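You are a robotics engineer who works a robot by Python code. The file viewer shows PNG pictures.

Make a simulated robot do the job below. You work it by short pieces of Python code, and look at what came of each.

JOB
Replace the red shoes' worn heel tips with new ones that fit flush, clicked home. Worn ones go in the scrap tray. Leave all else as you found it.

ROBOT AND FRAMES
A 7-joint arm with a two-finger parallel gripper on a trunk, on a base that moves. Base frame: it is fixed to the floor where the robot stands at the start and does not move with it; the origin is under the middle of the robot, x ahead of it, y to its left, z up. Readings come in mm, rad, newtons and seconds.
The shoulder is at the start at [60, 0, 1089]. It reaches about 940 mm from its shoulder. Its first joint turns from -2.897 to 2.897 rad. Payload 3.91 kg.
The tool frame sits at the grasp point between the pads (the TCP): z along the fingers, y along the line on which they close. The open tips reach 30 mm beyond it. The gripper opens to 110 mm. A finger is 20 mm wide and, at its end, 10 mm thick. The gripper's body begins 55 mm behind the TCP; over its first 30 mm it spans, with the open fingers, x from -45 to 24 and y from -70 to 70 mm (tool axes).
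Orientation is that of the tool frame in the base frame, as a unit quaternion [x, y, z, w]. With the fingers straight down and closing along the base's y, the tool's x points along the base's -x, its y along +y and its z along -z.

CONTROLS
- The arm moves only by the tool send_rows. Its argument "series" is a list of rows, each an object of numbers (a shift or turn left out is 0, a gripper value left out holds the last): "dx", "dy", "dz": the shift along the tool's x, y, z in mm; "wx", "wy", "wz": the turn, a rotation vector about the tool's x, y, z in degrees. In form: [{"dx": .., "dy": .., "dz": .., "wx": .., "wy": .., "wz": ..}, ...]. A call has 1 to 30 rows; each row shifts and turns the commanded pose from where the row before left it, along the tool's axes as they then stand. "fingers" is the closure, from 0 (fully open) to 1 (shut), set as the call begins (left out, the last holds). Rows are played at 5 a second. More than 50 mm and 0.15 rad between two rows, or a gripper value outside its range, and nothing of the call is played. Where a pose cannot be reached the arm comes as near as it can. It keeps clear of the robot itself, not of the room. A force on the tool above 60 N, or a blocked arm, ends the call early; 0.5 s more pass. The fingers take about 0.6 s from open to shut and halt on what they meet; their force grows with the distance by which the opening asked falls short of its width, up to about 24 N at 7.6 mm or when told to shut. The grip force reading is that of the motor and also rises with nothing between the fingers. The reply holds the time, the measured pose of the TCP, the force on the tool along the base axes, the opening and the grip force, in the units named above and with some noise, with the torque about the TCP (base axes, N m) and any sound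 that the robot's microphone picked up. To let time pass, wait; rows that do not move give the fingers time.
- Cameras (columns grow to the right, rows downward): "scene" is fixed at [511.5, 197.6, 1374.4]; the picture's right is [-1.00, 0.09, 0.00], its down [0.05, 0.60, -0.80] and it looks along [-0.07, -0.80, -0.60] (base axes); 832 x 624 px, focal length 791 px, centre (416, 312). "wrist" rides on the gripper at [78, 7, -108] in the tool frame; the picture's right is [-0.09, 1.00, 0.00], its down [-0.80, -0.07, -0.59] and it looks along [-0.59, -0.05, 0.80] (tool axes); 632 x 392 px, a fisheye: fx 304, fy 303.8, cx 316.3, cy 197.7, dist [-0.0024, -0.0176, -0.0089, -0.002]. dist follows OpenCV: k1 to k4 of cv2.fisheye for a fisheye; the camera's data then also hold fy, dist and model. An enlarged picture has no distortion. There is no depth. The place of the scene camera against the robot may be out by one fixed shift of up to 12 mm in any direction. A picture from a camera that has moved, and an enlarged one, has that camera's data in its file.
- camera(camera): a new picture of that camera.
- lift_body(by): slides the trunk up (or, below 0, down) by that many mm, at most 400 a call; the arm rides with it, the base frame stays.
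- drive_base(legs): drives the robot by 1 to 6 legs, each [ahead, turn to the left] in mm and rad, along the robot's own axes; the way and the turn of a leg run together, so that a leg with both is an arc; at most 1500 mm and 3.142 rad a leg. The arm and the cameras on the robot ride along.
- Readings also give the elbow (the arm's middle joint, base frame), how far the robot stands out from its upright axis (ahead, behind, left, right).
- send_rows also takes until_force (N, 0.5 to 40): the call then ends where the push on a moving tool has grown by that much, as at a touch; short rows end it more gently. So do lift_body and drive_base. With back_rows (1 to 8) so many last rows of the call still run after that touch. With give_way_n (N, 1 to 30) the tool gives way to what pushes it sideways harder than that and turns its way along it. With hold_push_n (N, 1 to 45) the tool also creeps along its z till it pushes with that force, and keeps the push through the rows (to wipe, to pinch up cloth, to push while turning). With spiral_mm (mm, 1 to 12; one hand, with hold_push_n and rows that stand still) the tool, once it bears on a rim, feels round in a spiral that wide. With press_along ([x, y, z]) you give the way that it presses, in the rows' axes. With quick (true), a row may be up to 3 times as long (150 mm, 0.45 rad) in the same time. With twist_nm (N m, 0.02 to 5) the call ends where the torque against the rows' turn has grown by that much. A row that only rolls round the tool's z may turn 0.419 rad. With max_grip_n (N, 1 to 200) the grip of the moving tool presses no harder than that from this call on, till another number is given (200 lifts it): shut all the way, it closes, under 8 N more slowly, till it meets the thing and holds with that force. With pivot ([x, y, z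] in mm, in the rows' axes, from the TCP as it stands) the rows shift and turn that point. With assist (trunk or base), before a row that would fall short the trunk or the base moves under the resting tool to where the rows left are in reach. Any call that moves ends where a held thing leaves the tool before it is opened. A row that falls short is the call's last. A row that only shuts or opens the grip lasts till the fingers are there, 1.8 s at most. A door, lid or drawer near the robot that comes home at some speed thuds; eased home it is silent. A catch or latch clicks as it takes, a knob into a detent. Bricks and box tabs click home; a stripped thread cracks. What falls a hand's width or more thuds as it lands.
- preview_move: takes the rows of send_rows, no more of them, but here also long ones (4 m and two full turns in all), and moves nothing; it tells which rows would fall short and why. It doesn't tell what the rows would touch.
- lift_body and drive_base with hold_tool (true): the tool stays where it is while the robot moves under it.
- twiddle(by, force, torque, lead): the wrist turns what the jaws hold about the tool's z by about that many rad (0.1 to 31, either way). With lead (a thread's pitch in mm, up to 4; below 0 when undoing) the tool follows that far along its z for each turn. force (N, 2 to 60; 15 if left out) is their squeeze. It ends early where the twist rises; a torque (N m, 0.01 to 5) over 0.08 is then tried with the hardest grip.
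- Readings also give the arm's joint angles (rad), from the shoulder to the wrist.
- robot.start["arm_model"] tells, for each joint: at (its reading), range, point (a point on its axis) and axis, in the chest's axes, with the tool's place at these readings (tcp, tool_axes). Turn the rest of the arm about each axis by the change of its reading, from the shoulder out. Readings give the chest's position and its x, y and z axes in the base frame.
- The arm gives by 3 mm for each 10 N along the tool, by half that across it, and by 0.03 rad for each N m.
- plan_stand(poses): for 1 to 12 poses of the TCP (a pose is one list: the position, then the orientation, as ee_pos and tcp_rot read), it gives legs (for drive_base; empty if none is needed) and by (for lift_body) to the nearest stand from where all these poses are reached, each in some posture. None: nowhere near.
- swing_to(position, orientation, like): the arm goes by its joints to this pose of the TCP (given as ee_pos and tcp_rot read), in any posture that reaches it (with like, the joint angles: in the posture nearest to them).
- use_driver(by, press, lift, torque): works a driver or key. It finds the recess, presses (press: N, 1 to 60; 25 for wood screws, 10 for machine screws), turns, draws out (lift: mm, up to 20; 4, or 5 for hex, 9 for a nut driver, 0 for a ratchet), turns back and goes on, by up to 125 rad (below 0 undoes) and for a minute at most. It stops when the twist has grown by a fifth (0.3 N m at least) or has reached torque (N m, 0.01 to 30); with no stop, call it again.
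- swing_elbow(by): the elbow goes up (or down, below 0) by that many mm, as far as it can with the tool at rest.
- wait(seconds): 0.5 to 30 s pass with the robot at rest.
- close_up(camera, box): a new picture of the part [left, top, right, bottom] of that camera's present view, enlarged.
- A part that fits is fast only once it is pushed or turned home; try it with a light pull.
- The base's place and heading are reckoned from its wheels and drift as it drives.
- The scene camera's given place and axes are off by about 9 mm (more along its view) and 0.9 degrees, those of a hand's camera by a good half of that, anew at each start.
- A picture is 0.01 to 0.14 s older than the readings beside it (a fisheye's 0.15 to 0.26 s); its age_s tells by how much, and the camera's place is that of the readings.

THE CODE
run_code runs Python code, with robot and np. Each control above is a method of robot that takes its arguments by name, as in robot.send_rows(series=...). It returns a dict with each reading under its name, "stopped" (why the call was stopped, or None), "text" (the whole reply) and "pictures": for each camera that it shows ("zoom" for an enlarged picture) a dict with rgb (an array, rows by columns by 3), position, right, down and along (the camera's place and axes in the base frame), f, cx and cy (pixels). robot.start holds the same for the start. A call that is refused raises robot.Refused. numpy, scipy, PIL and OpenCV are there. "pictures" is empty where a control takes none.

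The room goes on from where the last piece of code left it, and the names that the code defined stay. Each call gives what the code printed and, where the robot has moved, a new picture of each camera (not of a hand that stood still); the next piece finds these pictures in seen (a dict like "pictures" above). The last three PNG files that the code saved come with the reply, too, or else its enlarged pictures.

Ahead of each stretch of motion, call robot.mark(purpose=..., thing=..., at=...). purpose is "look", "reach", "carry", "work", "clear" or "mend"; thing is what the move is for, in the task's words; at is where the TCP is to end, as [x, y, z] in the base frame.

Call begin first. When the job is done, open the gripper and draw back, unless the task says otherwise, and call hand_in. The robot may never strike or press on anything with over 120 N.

Request:
begin()

```text
The code runs in /workdir/runs/start0.
clock: 0.0
ee_pos: [138.2, -401.0, 1001.5]
tcp_rot: [-0.001, 1.0, 0.0, 0.0]
wrist_force: [0.3, 0.3, -0.4]
moment: [0.01, 0.01, 0.01]
grip_width: 109.7
grip_force: 0.1
joint angles: [1.323, 0.295, -0.059, 2.117, 0.026, 0.731, -1.4]
elbow: [95.9, -142.4, 1444.4]
trunk travel left (down, up): [-534.0, 76.0]
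robot x, y, heading: [1.7, 1.7, 0.004]
stands out: [250.0, 250.0, 258.0, 470.0]
chest position: [0.7, -0.2, 1090.1]
chest axes: [[1.0, 0.0, 0.0], [0.0, 1.0, 0.0001], [0.0, -0.0001, 1.0]]
at 0 s; pictures: scene, wrist
```

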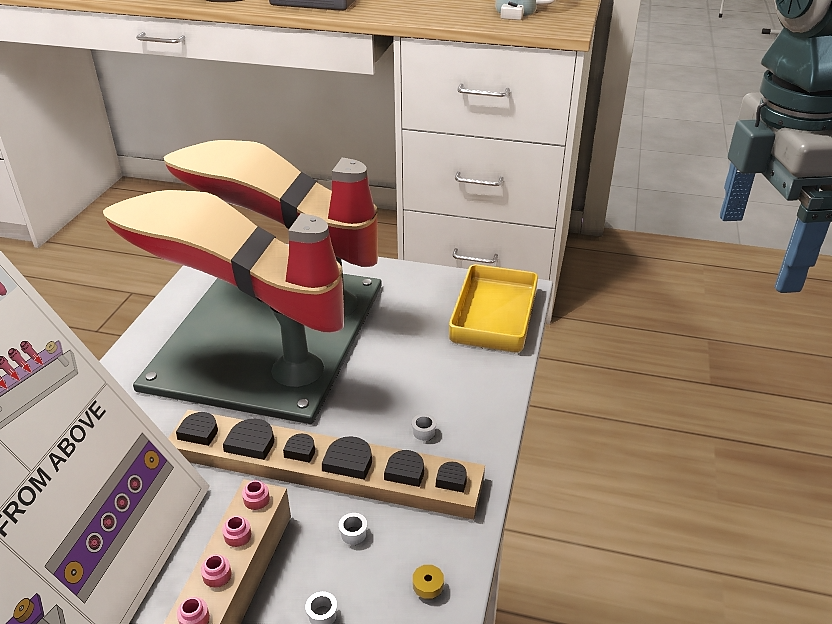

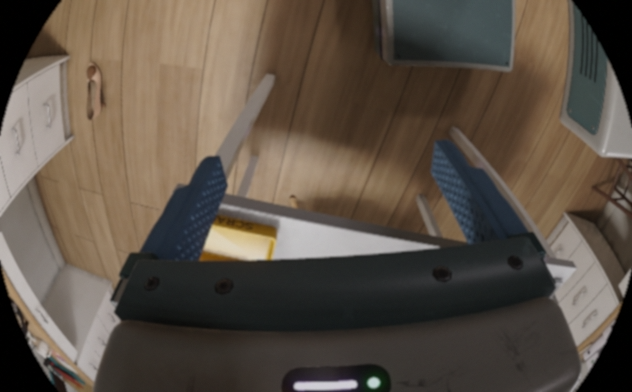

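```python
from PIL import Image
import json
print(robot.start.keys())
print(robot.start['arm_model'])
for k,v in robot.start['pictures'].items():
    print(k,{a:b for a,b in v.items() if a!='rgb'})
def cu(cam,box,name):
    r=robot.close_up(camera=cam,box=box)
    p=r['pictures']['zoom']
    Image.fromarray(p['rgb']).save(name)
    print({a:b for a,b in p.items() if a!='rgb'},p['rgb'].shape)
    return p
z1=cu('scene',[260,140,420,260],'a.png')
z2=cu('scene',[165,385,335,495],'b.png')
z3=cu('scene',[315,405,495,530],'c.png')
```

```text
dict_keys(['stopped', 'text', 'clock', 'ee_pos', 'tcp_rot', 'wrist_force', 'moment', 'grip_width', 'grip_force', 'joint angles', 'elbow', 'trunk travel left (down, up)', 'robot x, y, heading', 'stands out', 'chest position', 'chest axes', 'pictures', 'arm_model'])
{'at': [1.32244, 0.29444, -0.05986, 2.11656, 0.02601, 0.73112, -1.39906], 'range': [[-2.86234, 2.86234], [-1.46608, 2.05949], [-2.56563, 2.56563], [0.03491, 2.56563], [-2.86234, 2.86234], [-2.00713, 2.00713], [-3.00197, 3.00197]], 'point': [[60.0, 0.1, -159.9], [60.0, 0.1, 0.1], [68.1, -32.0, 109.2], [93.8, -142.3, 352.8], [112.4, -243.6, 294.6], [139.5, -400.2, 117.5], [139.5, -400.2, 47.5]], 'axis': [[0.0, -0.0001, -1.0], [0.9693, 0.2459, 0.0], [0.0714, -0.2812, 0.957], [0.9816, 0.1899, -0.0174], [0.1141, -0.658, -0.7443], [0.9853, 0.1709, 0.0], [0.0, -0.0001, -1.0]], 'slides': [False, False, False, False, False, False, False], 'tcp': [139.5, -400.2, -87.5], 'tool_axes': [[-1.0, 0.0, 0.0], [0.0, 1.0, -0.0001], [0.0, -0.0001, -1.0]]}
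scene {'position': array([ 511.5,  197.6, 1374.4]), 'right': array([-0.9959,  0.0907,  0.    ]), 'down': array([ 0.0546,  0.599 , -0.7989]), 'along': array([-0.0725, -0.7956, -0.6015]), 'f': 791.1, 'cx': 416.0, 'cy': 312.0, 'age_s': 0.032}
wrist {'position': array([  60.8, -392.8, 1110.6]), 'right': array([ 8.840e-02,  9.961e-01, -4.000e-04]), 'down': array([ 0.8006, -0.0708,  0.595 ]), 'along': array([ 0.5926, -0.0529, -0.8037]), 'f': 304.0, 'cx': 316.3, 'cy': 197.7, 'fy': 303.8, 'dist': array([-0.0024, -0.0176, -0.0089, -0.002 ]), 'model': 'fisheye', 'age_s': 0.159}
{'position': array([ 511.5,  197.6, 1374.4]), 'right': array([-0.9959,  0.0907,  0.    ]), 'down': array([ 0.0546,  0.599 , -0.7989]), 'along': array([-0.0725, -0.7956, -0.6015]), 'f': 4113.8, 'cx': 811.2, 'cy': 894.4, 'age_s': 0.032} (624, 832, 3)
{'position': array([ 511.5,  197.6, 1374.4]), 'right': array([-0.9959,  0.0907,  0.    ]), 'down': array([ 0.0546,  0.599 , -0.7989]), 'along': array([-0.0725, -0.7956, -0.6015]), 'f': 3871.8, 'cx': 1228.4, 'cy': -314.4, 'age_s': 0.032} (624, 832, 3)
{'position': array([ 511.5,  197.6, 1374.4]), 'right': array([-0.9959,  0.0907,  0.    ]), 'down': array([ 0.0546,  0.599 , -0.7989]), 'along': array([-0.0725, -0.7956, -0.6015]), 'f': 3656.7, 'cx': 466.8, 'cy': -406.8, 'age_s': 0.032} (624, 832, 3)
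at 0 s; pictures: a.png, b.png, c.png
```

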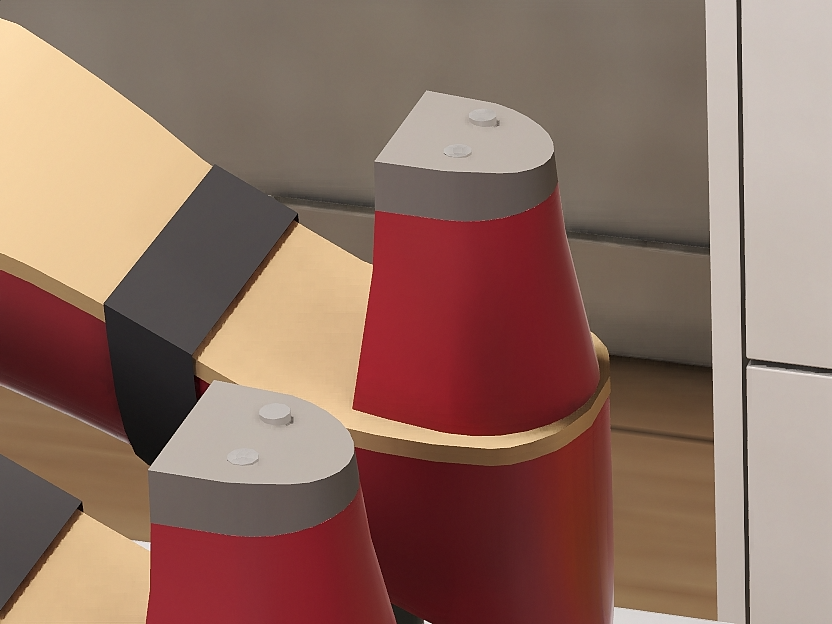

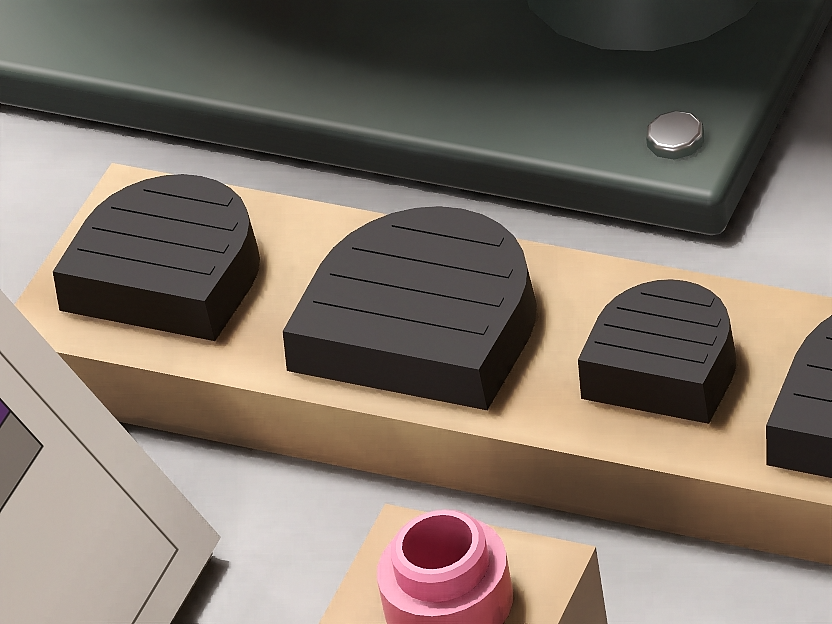

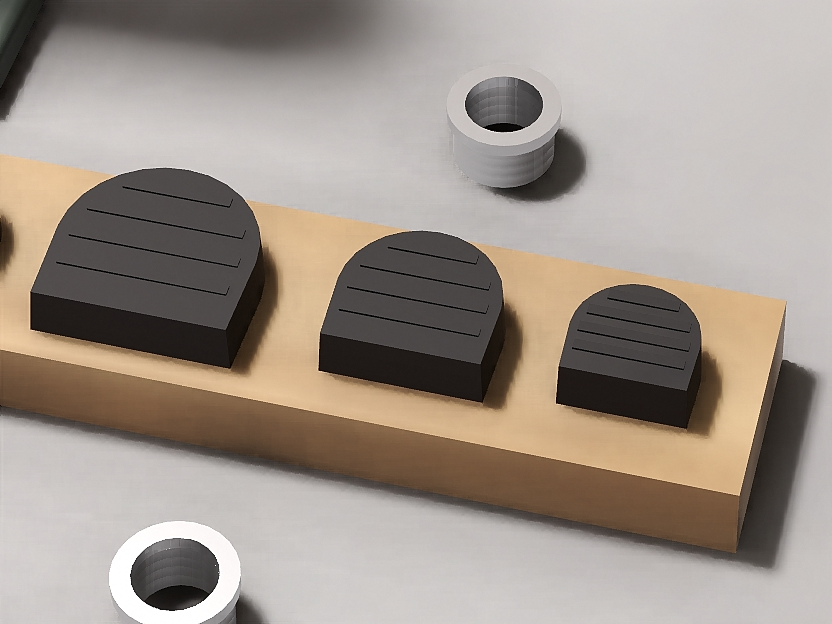

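```python
z4=cu('scene',[420,245,580,365],'a.png')
z5=cu('wrist',[160,160,340,280],'b.png')
z6=cu('scene',[0,240,480,624],'c.png')
```

```text
{'position': array([ 511.5,  197.6, 1374.4]), 'right': array([-0.9959,  0.0907,  0.    ]), 'down': array([ 0.0546,  0.599 , -0.7989]), 'along': array([-0.0725, -0.7956, -0.6015]), 'f': 4113.8, 'cx': -20.8, 'cy': 348.4, 'age_s': 0.032} (624, 832, 3)
{'position': array([  60.8, -392.8, 1110.6]), 'right': array([ 8.840e-02,  9.961e-01, -4.000e-04]), 'down': array([ 0.8006, -0.0708,  0.595 ]), 'along': array([ 0.5926, -0.0529, -0.8037]), 'f': 952.6, 'cx': 555.7, 'cy': 235.0, 'age_s': 0.159} (632, 632, 3)
{'position': array([ 511.5,  197.6, 1374.4]), 'right': array([-0.9959,  0.0907,  0.    ]), 'down': array([ 0.0546,  0.599 , -0.7989]), 'along': array([-0.0725, -0.7956, -0.6015]), 'f': 1285.6, 'cx': 676.0, 'cy': 117.0, 'age_s': 0.032} (624, 832, 3)
at 0 s; pictures: a.png, b.png, c.png
```

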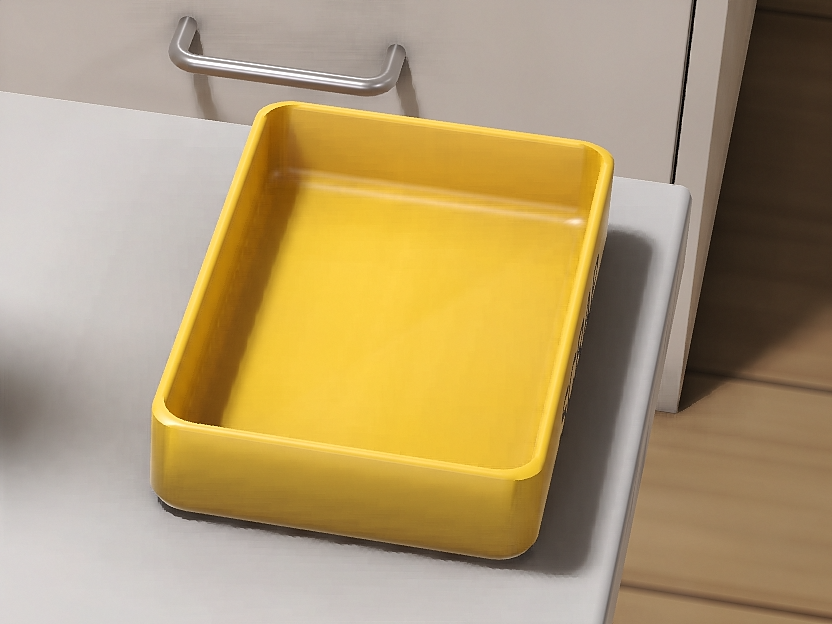

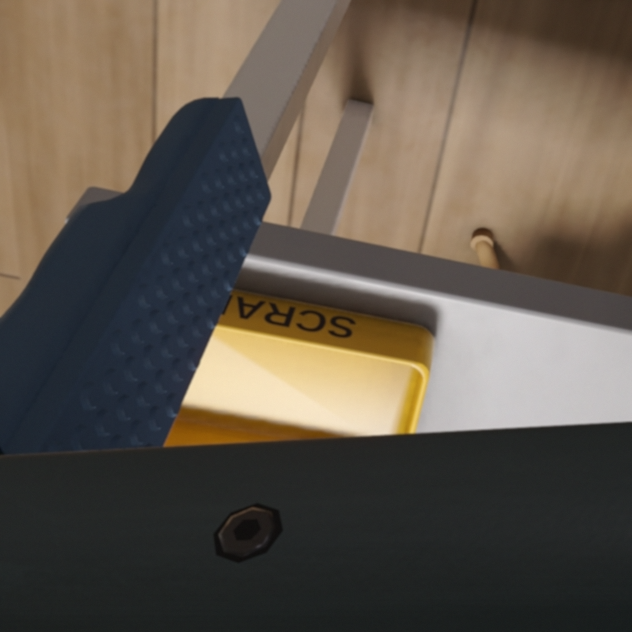

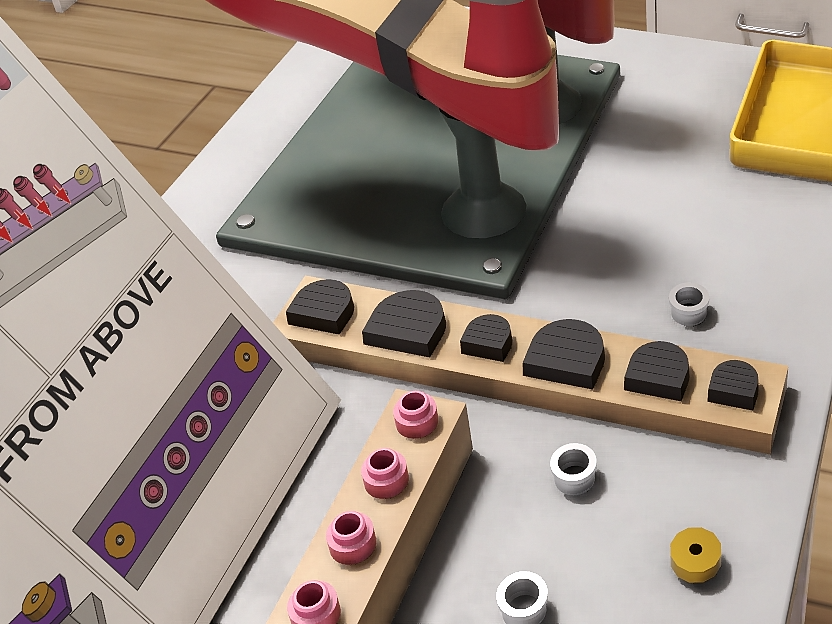

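```python
import cv2
from scipy.spatial.transform import Rotation as Rot
def ray(p,u,v):
    if p.get('model')=='fisheye':
        K=np.array([[p['f'],0,p['cx']],[0,p['fy'],p['cy']],[0,0,1]])
        x,y=cv2.fisheye.undistortPoints(np.array([[[u,v]]],float),K,np.array(p['dist'],float))[0,0]
    else:
        x=(u-p['cx'])/p['f'];y=(v-p['cy'])/p['f']
    d=x*np.array(p['right'])+y*np.array(p['down'])+np.array(p['along'])
    return np.array(p['position'],float),d/np.linalg.norm(d)
def atz(p,u,v,z):
    o,d=ray(p,u,v);return o+d*(z-o[2])/d[2]
def tri(*obs):
    A=np.zeros((3,3));b=np.zeros(3);rs=[]
    for p,u,v in obs:
        o,d=ray(p,u,v);M=np.eye(3)-np.outer(d,d);A+=M;b+=M@o;rs.append((o,M))
    X=np.linalg.solve(A,b)
    return X,[float(np.linalg.norm(M@(X-o))) for o,M in rs]
def proj(p,X):
    X=np.atleast_2d(X)-np.array(p['position'])
    c=np.stack([X@p['right'],X@p['down'],X@p['along']],1)
    if p.get('model')=='fisheye':
        r=np.hypot(c[:,0],c[:,1]);th=np.arctan2(r,c[:,2]);k=p['dist']
        td=th*(1+k[0]*th**2+k[1]*th**4+k[2]*th**6+k[3]*th**8)
        return np.stack([p['cx']+p['f']*td*c[:,0]/r,p['cy']+p['fy']*td*c[:,1]/r],1)
    return np.stack([p['cx']+p['f']*c[:,0]/c[:,2],p['cy']+p['f']*c[:,1]/c[:,2]],1)
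np.set_printoptions(precision=2,suppress=True)
print(tri((z4,688,190),(z5,67,218)))
print(tri((z4,535,476),(z5,427,365)))
print(tri((z4,530,552),(z5,432,330)))
S0=robot.start['pictures']['scene'];W0=robot.start['pictures']['wrist']
# finger tips
for y in (-55,-65,55,65):
    print(y,proj(S0,[[138.2+x,-401+y,1001.5-30] for x in (-10,10)]),proj(W0,[[138.2+x,-401+y,1001.5-30] for x in (-10,10)]))
z7=cu('scene',[672,170,832,310],'a.png')
```

```text
(array([ 264.13, -607.61,  801.14]), [0.8698306277616142, 0.8698306277617114])
(array([ 331.93, -470.42,  827.01]), [0.29547660686564686, 0.29547660686584215])
(array([ 331.36, -470.39,  806.13]), [0.18747051059549602, 0.18747051059547115])
-55 [[738.84 221.33]
 [719.45 222.26]] [[210.18 152.39]
 [219.38 183.1 ]]
-65 [[734.72 216.3 ]
 [715.52 217.21]] [[193.81 154.48]
 [203.68 184.55]]
55 [[790.28 284.23]
 [768.59 285.4 ]] [[417.87 135.76]
 [414.94 168.52]]
65 [[795.6  290.73]
 [773.67 291.93]] [[435.59 135.18]
 [431.72 167.57]]
{'position': array([ 511.5,  197.6, 1374.4]), 'right': array([-1.  ,  0.09,  0.  ]), 'down': array([ 0.05,  0.6 , -0.8 ]), 'along': array([-0.07, -0.8 , -0.6 ]), 'f': 3526.1, 'cx': -1022.2, 'cy': 632.9, 'age_s': 0.032} (624, 832, 3)
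at 0 s; pictures: a.png
```

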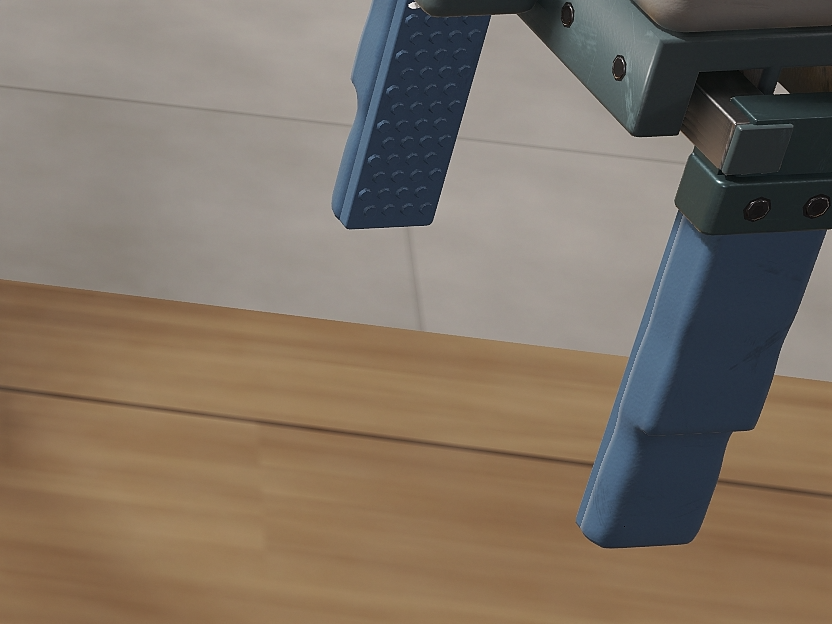

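```python
print('table edge',atz(z4,688,190,800),atz(z4,603,622,800),atz(S0,487,620,800))
print('tray',[atz(z4,*q,827) for q in [(268,101),(612,146),(538,480),(150,420)]])
print('rack bottom',atz(z3,736,551,800))
P=atz(z3,736,551,800)
def height_above(p,uv_top,P):
    o,d=ray(p,*uv_top); t=((P[:2]-o[:2])@d[:2])/(d[:2]@d[:2]); return o+t*d
print('rack top',height_above(z3,(739,495),P))
zr=height_above(z3,(739,495),P)[2]
tips={'1':(z2,(53,272),(206,301),(59,310),(215,340)),
'2':(z2,(283,332),(480,369),(287,371),(487,409)),
'3':(z2,(579,360),(703,383),(581,399),(709,422)),
'4':(z3,(31,293),(226,330),(31,329),(230,367)),
'5':(z3,(320,334),(481,364),(319,370),(483,402)),
'6':(z3,(559,367),(687,390),(556,403),(686,428))}
for k,(p,a,b,c,d) in tips.items():
    C=atz(p,*c,zr);D=atz(p,*d,zr)
    h=height_above(p,b,D)[2]
    A=atz(p,*a,h);B=atz(p,*b,h)
    print(k,A,B,np.linalg.norm(A-B),np.linalg.norm(C-D),np.degrees(np.arctan2(*(A-B)[1::-1])))
print('plate',[atz(S0,*q,810) for q in [(151,376),(303,402),(367,282)]], 'post',atz(S0,298,368,810))
for z in (930,950,970,990):
    a=atz(z1,149,471,z);b=atz(z1,213,380,z);c=atz(z1,374,162,z);d=atz(z1,427,91,z)
    print(z,a,b,np.linalg.norm(a-b),c,d,np.linalg.norm(c-d))
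```

```text
table edge [ 263.73 -610.59  800.  ] [ 318.57 -453.47  800.  ] [ 422.98 -151.28  800.  ]
tray [array([ 367.4 , -618.63,  827.  ]), array([ 289.13, -592.17,  827.  ]), array([ 331.64, -469.45,  827.  ]), array([ 411.08, -497.46,  827.  ])]
rack bottom [ 418.32 -250.17  800.  ]
rack top [ 418.49 -250.21  816.66]
1 [ 691.73 -356.79  827.51] [ 661.01 -346.18  827.51] 32.49929357369341 33.42966284849203 -19.059556401727043
2 [ 645.24 -336.3   827.75] [ 606.94 -323.2   827.75] 40.4757007438904 41.460085296759615 -18.886008974926515
3 [ 588.33 -324.06  827.51] [ 564.68 -315.99  827.51] 24.98892281624853 25.93129791940378 -18.824431857752387
4 [ 552.56 -303.91  827.5 ] [ 514.43 -290.77  827.5 ] 40.33021254205136 41.52034759979296 -19.004814740085198
5 [ 496.13 -287.87  827.73] [ 465.45 -277.41  827.73] 32.41850171070462 33.41153511314978 -18.819316648414176
6 [ 450.44 -275.31  827.71] [ 426.51 -267.35  827.71] 25.22323557675238 25.937669331318922 -18.390188095778875
plate [array([ 736.47, -461.18,  810.  ]), array([ 573.42, -405.95,  810.  ]), array([ 498.77, -616.52,  810.  ])] post [ 580.04 -460.01  810.  ]
930 [ 581.84 -548.54  930.  ] [ 569.52 -585.31  930.  ] 38.784756814208976 [ 534.36 -684.76  930.  ] [ 521.32 -721.22  930.  ] 38.71691740714093
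950 [ 578.67 -514.96  950.  ] [ 566.91 -550.08  950.  ] 37.03926820870902 [ 533.33 -645.05  950.  ] [ 520.88 -679.87  950.  ] 36.97448188026678
970 [ 575.51 -481.38  970.  ] [ 564.3  -514.84  970.  ] 35.293779603208996 [ 532.3  -605.34  970.  ] [ 520.44 -638.52  970.  ] 35.2320463533928
990 [ 572.34 -447.8   990.  ] [ 561.69 -479.61  990.  ] 33.548290997709074 [ 531.27 -565.63  990.  ] [ 520.   -597.17  990.  ] 33.4896108265188
at 0 s; pictures: none, as the robot has not moved
```

```python
th=np.radians(-18.9)
ex=np.array([np.cos(th),np.sin(th),0]);ey=np.array([-np.sin(th),np.cos(th),0]);ez=np.array([0,0,1.])
RT=np.stack([ex,ey,ez],1)
T=lambda X:np.asarray(X)@RT
B=lambda X:RT@np.asarray(X,float)
def aty(p,u,v,y):
    o,d=ray(p,u,v);o=T(o);d=T(d);return o+d*(y-o[1])/d[1]
c0=atz(z6,340,403,803);c1=atz(z6,216,623,803)
print('board',T(c0),T(c1))
dirb=(c1-c0)/np.linalg.norm(c1-c0)
o,d=ray(z6,0,18);t=((c0-o)@dirb)/(d@dirb);print('board edge',T(o+t*d))
for k,(p,a,b,c,d) in tips.items():
    print(k,T(atz(p,*a,827.6)),T(atz(p,*b,827.6)))
print('heel',T(atz(z1,149,471,995)),T(atz(z1,213,380,995)),T(atz(z1,374,162,995)),T(atz(z1,427,91,995)))
print('toe',aty(S0,104,212,-245),aty(S0,175,212,-245),aty(S0,342,285,-245))
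print('ball edge', [aty(S0,165,238,y) for y in (-200,-205,-210)],[aty(S0,200,191,y) for y in (-290,-285,-280)])
print('pink',T(atz(S0,256,487,850)),T(atz(S0,290,520,800)))
z8=cu('scene',[632,0,832,300],'a.png')
z9=cu('scene',[90,120,400,352],'b.png')
```

```text
board [721.57 -75.83 803.  ] [719.81  64.75 803.  ]
board edge [ 855.45  -74.15 1043.61]
1 [ 769.95 -113.42  827.6 ] [ 737.46 -113.33  827.6 ]
2 [ 719.47 -109.3   827.6 ] [ 678.98 -109.31  827.6 ]
3 [ 661.54 -115.94  827.6 ] [ 636.55 -115.97  827.6 ]
4 [ 621.17 -108.45  827.6 ] [ 580.85 -108.38  827.6 ]
5 [ 562.66 -111.76  827.6 ] [ 530.24 -111.8   827.6 ]
6 [ 515.35 -114.65  827.6 ] [ 490.13 -114.87  827.6 ]
heel [ 683.07 -230.58  995.  ] [ 683.29 -263.69  995.  ] [ 682.39 -353.74  995.  ] [ 681.94 -386.79  995.  ]
toe [ 886.14 -245.    979.09] [ 806.41 -245.    989.89] [ 639.87 -245.    931.01]
ball edge [array([ 793.37, -200.  ,  989.2 ]), array([ 796.75, -205.  ,  985.71]), array([ 800.13, -210.  ,  982.23])] [array([ 801.98, -290.  ,  989.82]), array([ 799.01, -285.  ,  992.81]), array([ 796.03, -280.  ,  995.81])]
pink [658.54 -51.02 850.  ] [636.8 -61.3 800. ]
{'position': array([ 511.5,  197.6, 1374.4]), 'right': array([-1.  ,  0.09,  0.  ]), 'down': array([ 0.05,  0.6 , -0.8 ]), 'along': array([-0.07, -0.8 , -0.6 ]), 'f': 1645.5, 'cx': -33.3, 'cy': 649.0, 'age_s': 0.032} (624, 832, 3)
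{'position': array([ 511.5,  197.6, 1374.4]), 'right': array([-1.  ,  0.09,  0.  ]), 'down': array([ 0.05,  0.6 , -0.8 ]), 'along': array([-0.07, -0.8 , -0.6 ]), 'f': 2123.2, 'cx': 874.9, 'cy': 516.0, 'age_s': 0.032} (624, 832, 3)
at 0 s; pictures: a.png, b.png
```

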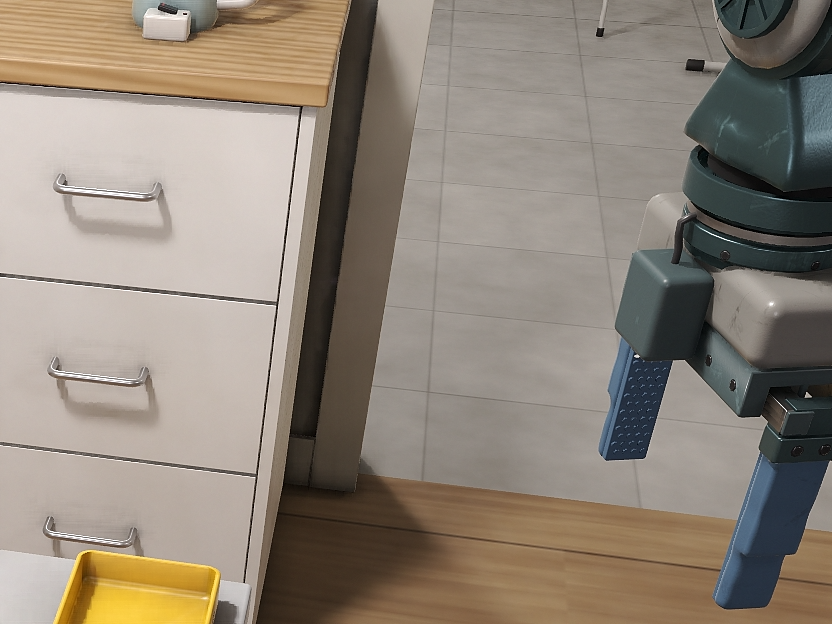

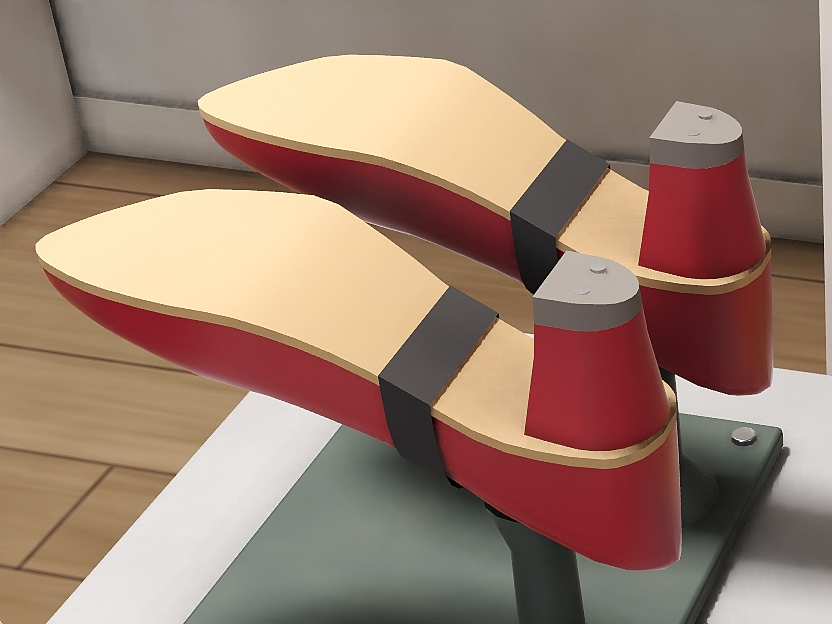

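```python
r=robot.camera(camera='wrist');print(r['text']);print(r.keys())
for i in range(4):
    r=robot.camera(camera='wrist');print(r['pictures']['wrist']['position'],r.get('ee_pos'),r.get('tcp_rot'))
def Rdown(yaw_deg):
    a=np.radians(yaw_deg);x=np.array([np.cos(a),np.sin(a),0]);z=np.array([0,0,-1.]);return np.stack([x,np.cross(z,x),z],1)
def rows_from(poses,p0,R0):
    rows=[];p=np.array(p0,float);R=R0
    for q,Q in poses:
        d=R.T@(np.array(q)-p);w=np.degrees(Rot.from_matrix(R.T@Q).as_rotvec())
        rows.append(dict(dx=float(d[0]),dy=float(d[1]),dz=float(d[2]),wx=float(w[0]),wy=float(w[1]),wz=float(w[2])))
        p=np.array(q,float);R=Q
    return rows
p0=np.array(robot.start['ee_pos']);R0=Rot.from_quat(robot.start['tcp_rot']).as_matrix()
print(p0,robot.start['tcp_rot'])
seq=[((300,-480,1080),80),(B([666,-370,1090]),-19),(B([666,-370,1015]),-19),((350,-545,1060),-19),((350,-545,850),-19),((350,-545,1060),-19),(B([666,-247,1060]),-19),(B([666,-247,1015]),-19),(B([753.7,-129,1060]),71),(B([753.7,-129,848]),71),(B([546,-128,848]),71)]
r=robot.preview_move(series=rows_from([(a,Rdown(b)) for a,b in seq],p0,R0));print(r['text'])
```

```text
taken
dict_keys(['stopped', 'text', 'taken', 'pictures'])
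[  60.8 -392.8 1110.6] None None
[  60.8 -392.8 1110.6] None None
[  60.8 -392.8 1110.6] None None
[  60.8 -392.8 1110.6] None None
[ 138.2 -401.  1001.5] [-0.001, 1.0, 0.0, 0.0]
would fall short: row 2, 3 (row 2: the arm is stretched; short by 23.0 mm and 0.157 rad; another posture of the arm reaches the last pose; with assist the robot looks for a place from which the rows are in reach)
at 0 s; pictures: scene, wrist
```

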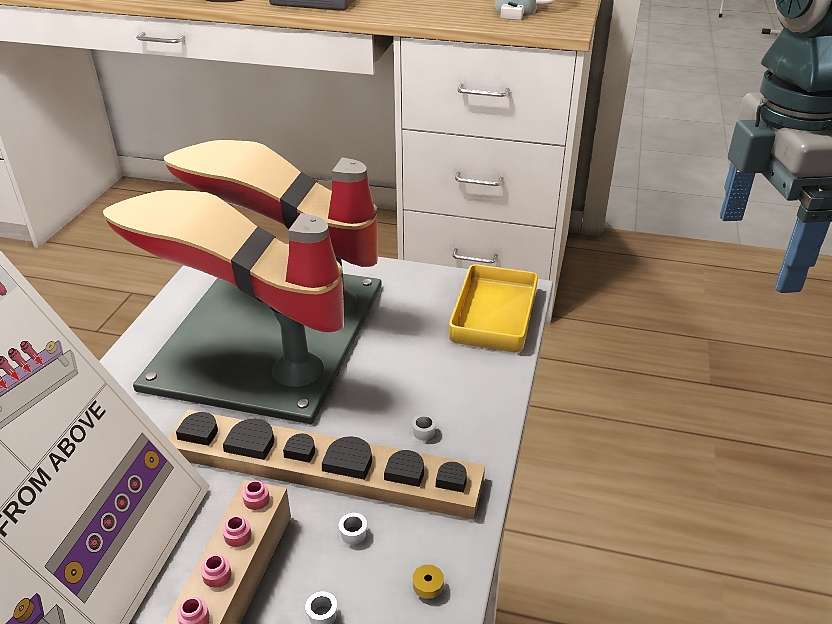

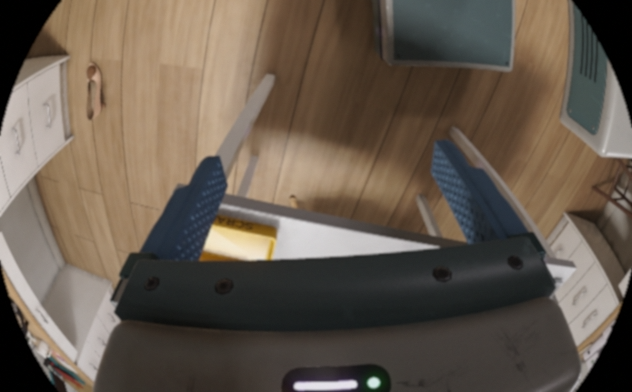

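```python
def pose(p,y): return [float(a) for a in p]+[float(a) for a in Rot.from_matrix(Rdown(y)).as_quat()]
r=robot.plan_stand(poses=[pose(a,b) for a,b in seq[1:]]);print(r['text'])
print('floor thing',atz(z5,483,240,20), 'leg',atz(z5,358,103,0),atz(W0,270,77,0),atz(W0,455,130,0),atz(W0,420,197,0))
z10=cu('wrist',[400,0,632,232],'a.png')
z11=cu('wrist',[250,60,500,280],'b.png')
for z in (100,200,300):print(atz(W0,562,120,z),atz(W0,605,157,z),atz(W0,572,5,z))
```

```text
legs: [[0.0, -0.785], [212.1, 0.0], [0.0, 0.785]]
by: 0.0
floor thing [ 864.64 -568.94   20.  ] leg [ 641.52 -705.92    0.  ] [ 312.29 -587.08    0.  ] [576.52 149.47   0.  ] [918.75  22.45   0.  ]
{'position': array([  60.8, -392.8, 1110.6]), 'right': array([ 0.09,  1.  , -0.  ]), 'down': array([ 0.8 , -0.07,  0.59]), 'along': array([ 0.59, -0.05, -0.8 ]), 'f': 268.3, 'cx': 56.4, 'cy': 575.3, 'age_s': 0.159} (632, 632, 3)
{'position': array([  60.8, -392.8, 1110.6]), 'right': array([ 0.09,  1.  , -0.  ]), 'down': array([ 0.8 , -0.07,  0.59]), 'along': array([ 0.59, -0.05, -0.8 ]), 'f': 630.1, 'cx': 150.5, 'cy': 395.2, 'age_s': 0.159} (632, 632, 3)
[469.23 682.32 100.  ] [ 664.47 1191.1   100.  ] [-95.66 690.01 100.  ]
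[428.81 575.94 200.  ] [ 604.74 1034.37  200.  ] [-80.18 582.87 200.  ]
[388.4  469.55 300.  ] [545.   877.64 300.  ] [-64.7  475.72 300.  ]
at 0 s; pictures: scene, wrist, a.png, b.png
```

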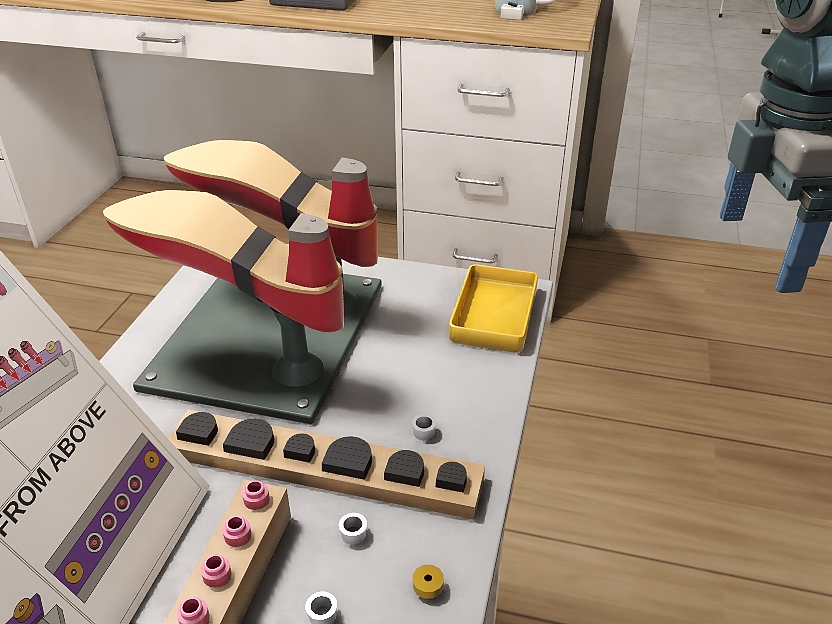

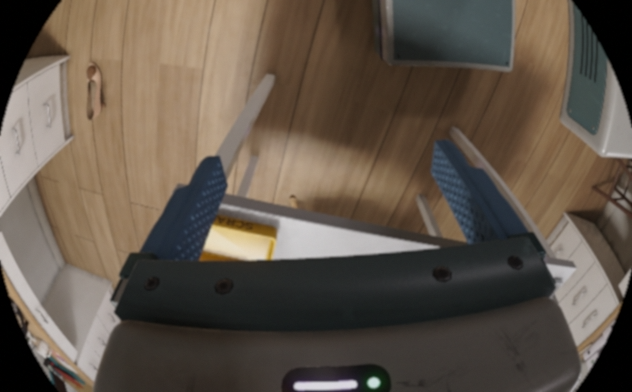

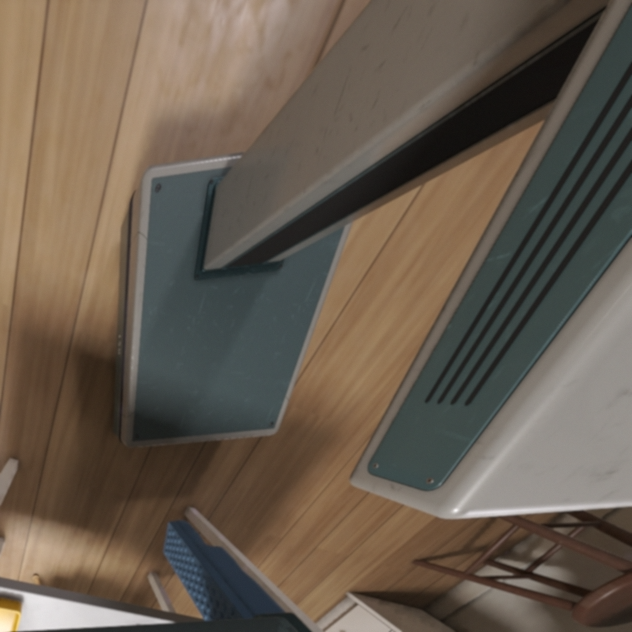

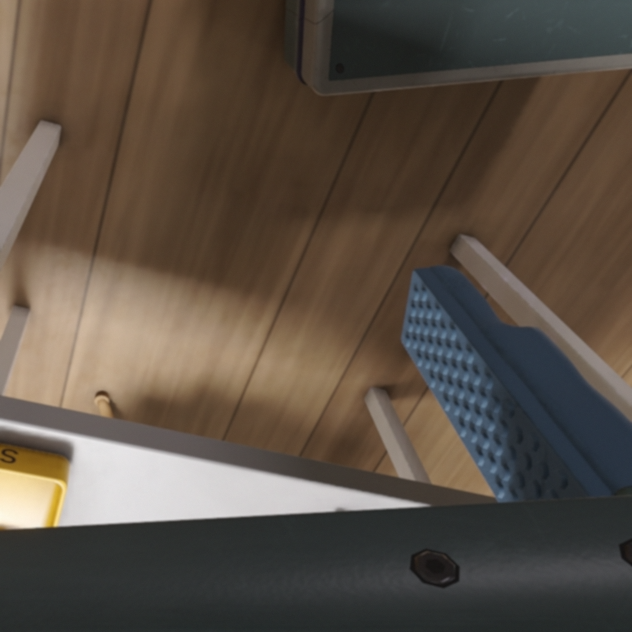

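```python
robot.mark(purpose='reach',thing='worn heel tip of the far red shoe',at=[float(a) for a in B([666,-370,1016])])
r=robot.drive_base(legs=[[120,0]]);print(r['text'])
last=r
p0=np.array(r['ee_pos']);R0=Rot.from_quat(r['tcp_rot']).as_matrix()
seq[0]=((380,-480,1080),80)
print(robot.preview_move(series=rows_from([(a,Rdown(b)) for a,b in seq],p0,R0))['text'])
z12=cu('scene',[560,170,750,312],'a.png');z12_pose=(p0,R0,r['grip_width'])
```

```text
clock: 1.5
ee_pos: [259.1, -399.4, 1001.0]
tcp_rot: [-0.003, 1.0, 0.0, 0.0]
wrist_force: [-0.4, -0.5, 0.1]
moment: [-0.01, 0.02, 0.01]
grip_width: 109.7
grip_force: 0.0
joint angles: [1.323, 0.295, -0.059, 2.117, 0.026, 0.731, -1.4]
elbow: [208.5, -140.5, 1440.1]
trunk travel left (down, up): [-534.0, 76.0]
robot x, y, heading: [112.1, -1.6, 0.003]
stands out: [250.0, 250.0, 258.0, 470.0]
chest position: [117.2, -0.6, 1088.9]
chest axes: [[1.0, 0.0037, -0.0003], [-0.0037, 1.0, 0.0001], [0.0003, -0.0001, 1.0]]
every row is in reach
{'position': array([ 511.5,  197.6, 1374.4]), 'right': array([-1.  ,  0.09,  0.  ]), 'down': array([ 0.05,  0.6 , -0.8 ]), 'along': array([-0.07, -0.8 , -0.6 ]), 'f': 3464.2, 'cx': -630.6, 'cy': 622.9, 'age_s': 0.042} (624, 832, 3)
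at 1 s; pictures: scene, wrist, a.png
```

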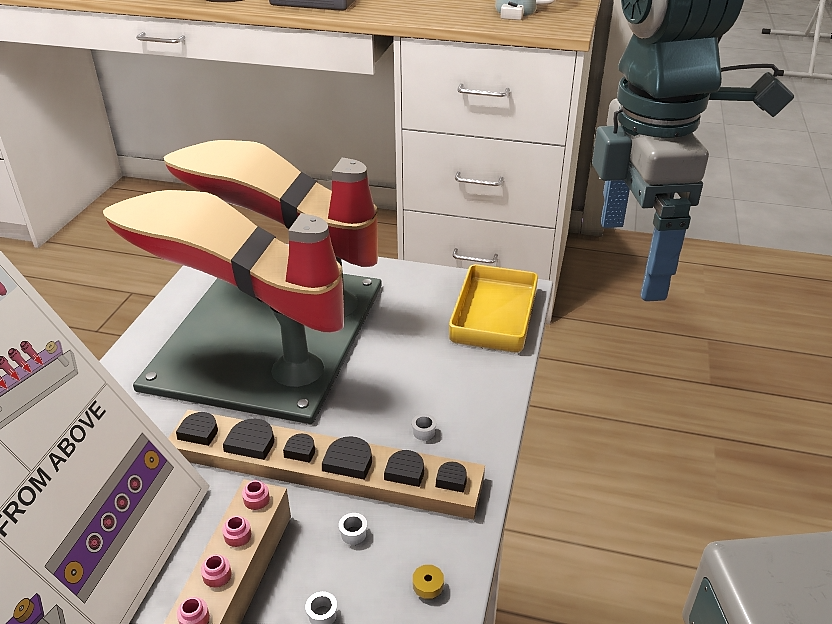

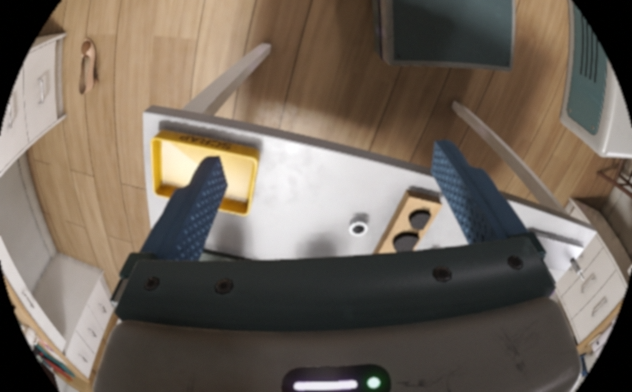

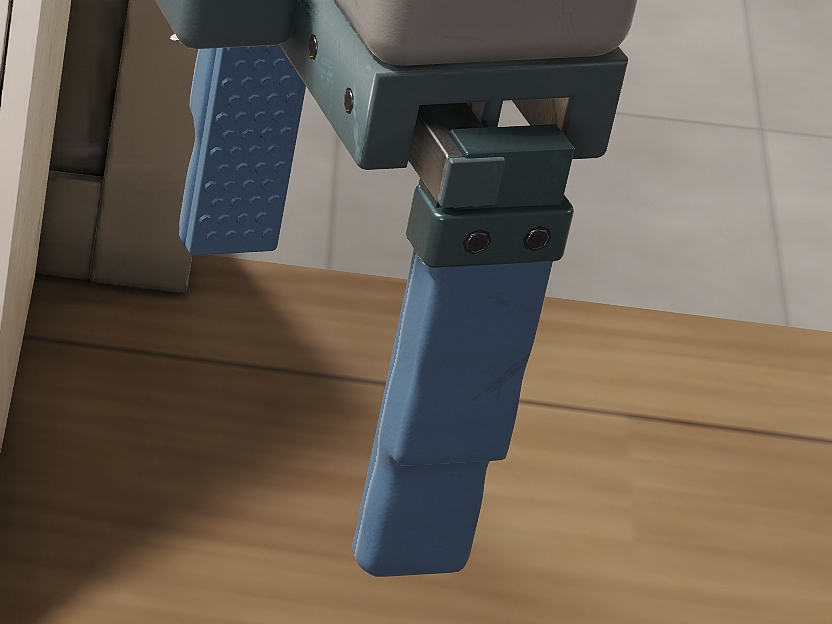

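```python
def cu(cam,box,name=None):
    r=robot.close_up(camera=cam,box=[float(b) for b in box])
    p=r['pictures']['zoom']
    if name: Image.fromarray(p['rgb']).save(name)
    return p
wA1=cu('wrist',[130,95,280,245]);wA2=cu('wrist',[335,160,455,280])
cmd={'p':np.array([259.1,-400.2,1001.4]),'yaw':180.0}
LOG=[]
def ease(n):
    s=np.arange(1,n+1)/n
    if n<4: return s
    a=min(0.3,3/n)
    v=1/(1-a)
    return np.where(s<a,v*s*s/(2*a),np.where(s>1-a,1-v*(1-s)**2/(2*a),v*(s-a/2)))
def bez(pts,m=400):
    from math import comb
    pts=np.array(pts,float);k=len(pts)-1;t=np.linspace(0,1,m)[:,None]
    return sum(comb(k,i)*t**i*(1-t)**(k-i)*pts[i] for i in range(k+1))
def plan(curve,yaw1,n,yw=(0,1)):
    L=np.r_[0,np.cumsum(np.linalg.norm(np.diff(curve,axis=0),axis=1))];L=L/max(L[-1],1e-9)
    out=[]
    for s in ease(n):
        p=np.array([np.interp(s,L,curve[:,i]) for i in range(3)])
        u=np.clip((s-yw[0])/(yw[1]-yw[0]),0,1)
        out.append((p,cmd['yaw']+(yaw1-cmd['yaw'])*u))
    return out
def yaw_of(r):
    R=Rot.from_quat(r['tcp_rot']).as_matrix();return np.degrees(np.arctan2(R[1,0],R[0,0]))
def play(path,**kw):
    global last
    rows=rows_from([(p,Rdown(y)) for p,y in path],cmd['p'],Rdown(cmd['yaw']))
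    r=robot.send_rows(series=rows,**kw);last=r
    cmd['p']=np.array(path[-1][0],float);cmd['yaw']=path[-1][1]
    LOG.append((dict(cmd),{k:v for k,v in r.items() if k!='pictures'}))
    print(r['text'])
    R=Rot.from_quat(r['tcp_rot']).as_matrix()
    print('T meas',T(r['ee_pos']),'T cmd',T(cmd['p']),'yaw',round(yaw_of(r),2),'zaxis(T) deg',np.degrees(T(R[:,2])[:2]),'F(T)',T(r['wrist_force']),'stopped',r['stopped'])
    return r
tgt=B([666,-370,1070])
path=plan(bez([cmd['p'],cmd['p']*0.6+tgt*0.4+[0,0,55],tgt+[-40,25,20],tgt]),-18.9,28)
print(max(abs(np.diff([y for p,y in path]))))
robot.mark(purpose='reach',thing='worn heel tip of the far red shoe',at=[float(a) for a in B([666,-370,1016])])
r=play(path,fingers=0.52)
s1=cu('scene',[270,90,430,210],'a.png')
w1=cu('wrist',[240,60,400,220],'b.png')
```

```text
7.956000000000046
clock: 7.4
ee_pos: [509.2, -563.8, 1069.8]
tcp_rot: [0.987, -0.163, -0.002, 0.0]
wrist_force: [0.6, -0.3, 0.6]
moment: [0.0, 0.01, 0.0]
grip_width: 52.3
grip_force: 0.0
joint angles: [0.747, 0.909, -0.674, 0.97, 0.52, 1.41, 2.18]
elbow: [396.3, -230.6, 1298.6]
joints allow a turn about the tool's z of: [0.873, -5.585]
trunk travel left (down, up): [-534.0, 76.0]
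robot x, y, heading: [112.2, -1.6, 0.003]
stands out: [488.0, 250.0, 258.0, 627.0]
chest position: [116.9, -0.6, 1088.9]
chest axes: [[1.0, 0.0035, 0.0], [-0.0035, 1.0, 0.0001], [0.0, -0.0001, 1.0]]
T meas [ 664.37 -368.46 1069.8 ] T cmd [ 666. -370. 1070.] yaw -18.76 zaxis(T) deg [-0.23 -0.04] F(T) [ 0.66 -0.09  0.6 ] stopped None
at 7 s; pictures: scene, wrist, a.png, b.png
```

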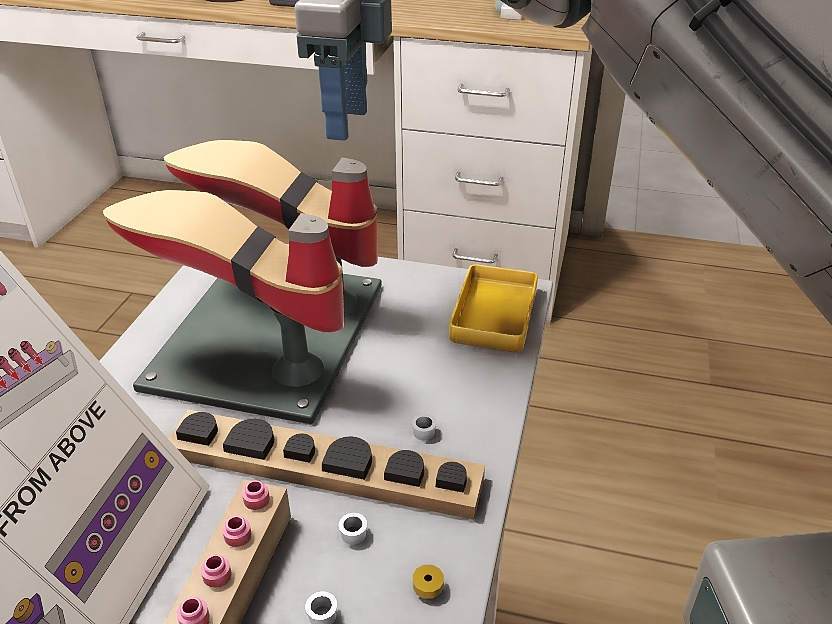

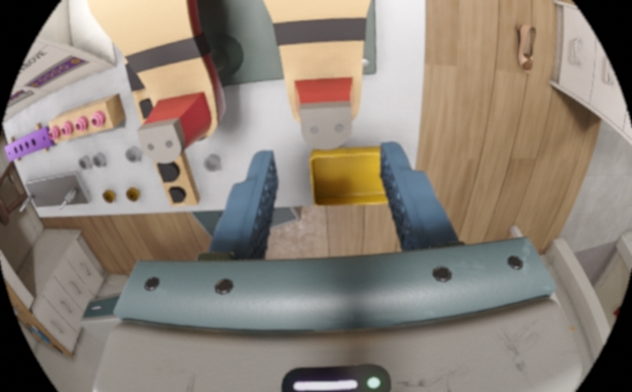

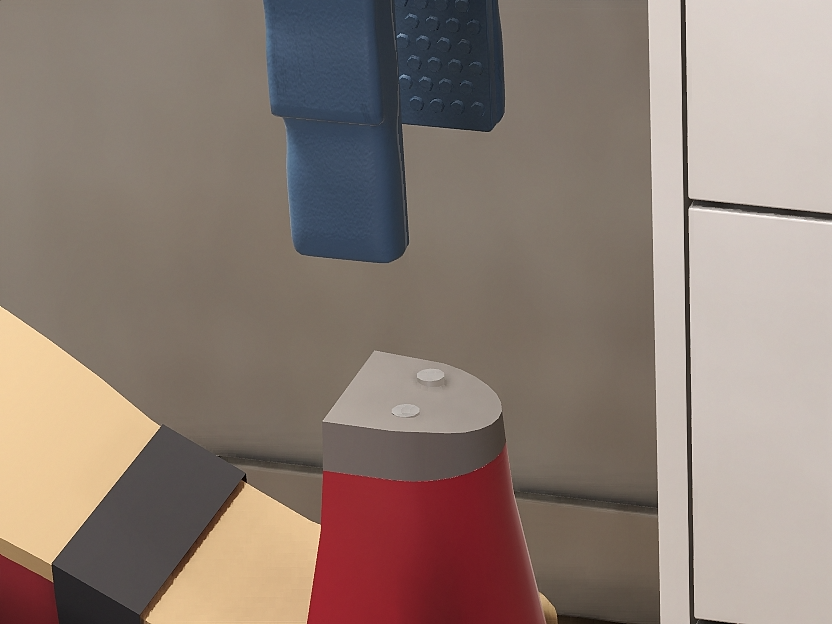

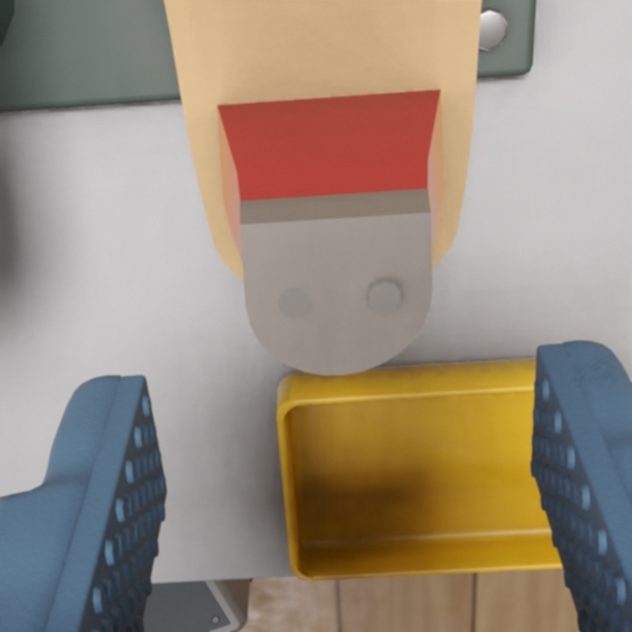

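```python
pose1=(np.array(last['ee_pos']),Rot.from_quat(last['tcp_rot']).as_matrix(),last['grip_width'])
A,e=tri((s1,323,422),(w1,241,224));print(T(A),e)
Bb,e=tri((s1,375,351),(w1,431,212));print(T(Bb),e,np.linalg.norm(A-Bb))
C,e=tri((s1,324,471),(w1,240,201));print(T(C),e)
print(T(tri((s1,405,411),(w1,294,302))[0]),T(tri((s1,430,375),(w1,384,297))[0]))
def fpts(ps):
    p,R,g=ps
    return np.array([p+R@np.array([x,y*g/2,30]) for y in (-1,1) for x in (10,-10)])
print(proj(w1,fpts(pose1)),proj(s1,fpts(pose1)))
X,e=tri((s1,492,131),(w1,531,468));print(pose1[1].T@(X-pose1[0]),e)
w1b=cu('wrist',[115,80,225,190],'a.png')
w1c=cu('wrist',[286,72,366,152],'b.png')
w1d=cu('wrist',[140,140,230,220],'c.png')
```

```text
[ 680.09 -356.52  995.09] [3.0574964693511353, 3.057496469351054]
[ 679.61 -388.76  995.77] [3.0856909922824967, 3.0856909922823306] 32.25065583803694
[ 680.39 -355.89  984.34] [3.0392368501818336, 3.0392368501818865]
[ 665.39 -364.28  995.72] [ 665.13 -380.23  996.18]
[[119.72 367.79]
 [144.58 486.12]
 [492.72 337.47]
 [490.77 460.15]] [[328.94 241.92]
 [428.76 251.95]
 [410.79 134.76]
 [506.07 143.81]]
[-7.89 30.38 27.67] [2.3779657815733026, 2.377965781573303]
at 7 s; pictures: a.png, b.png, c.png
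```

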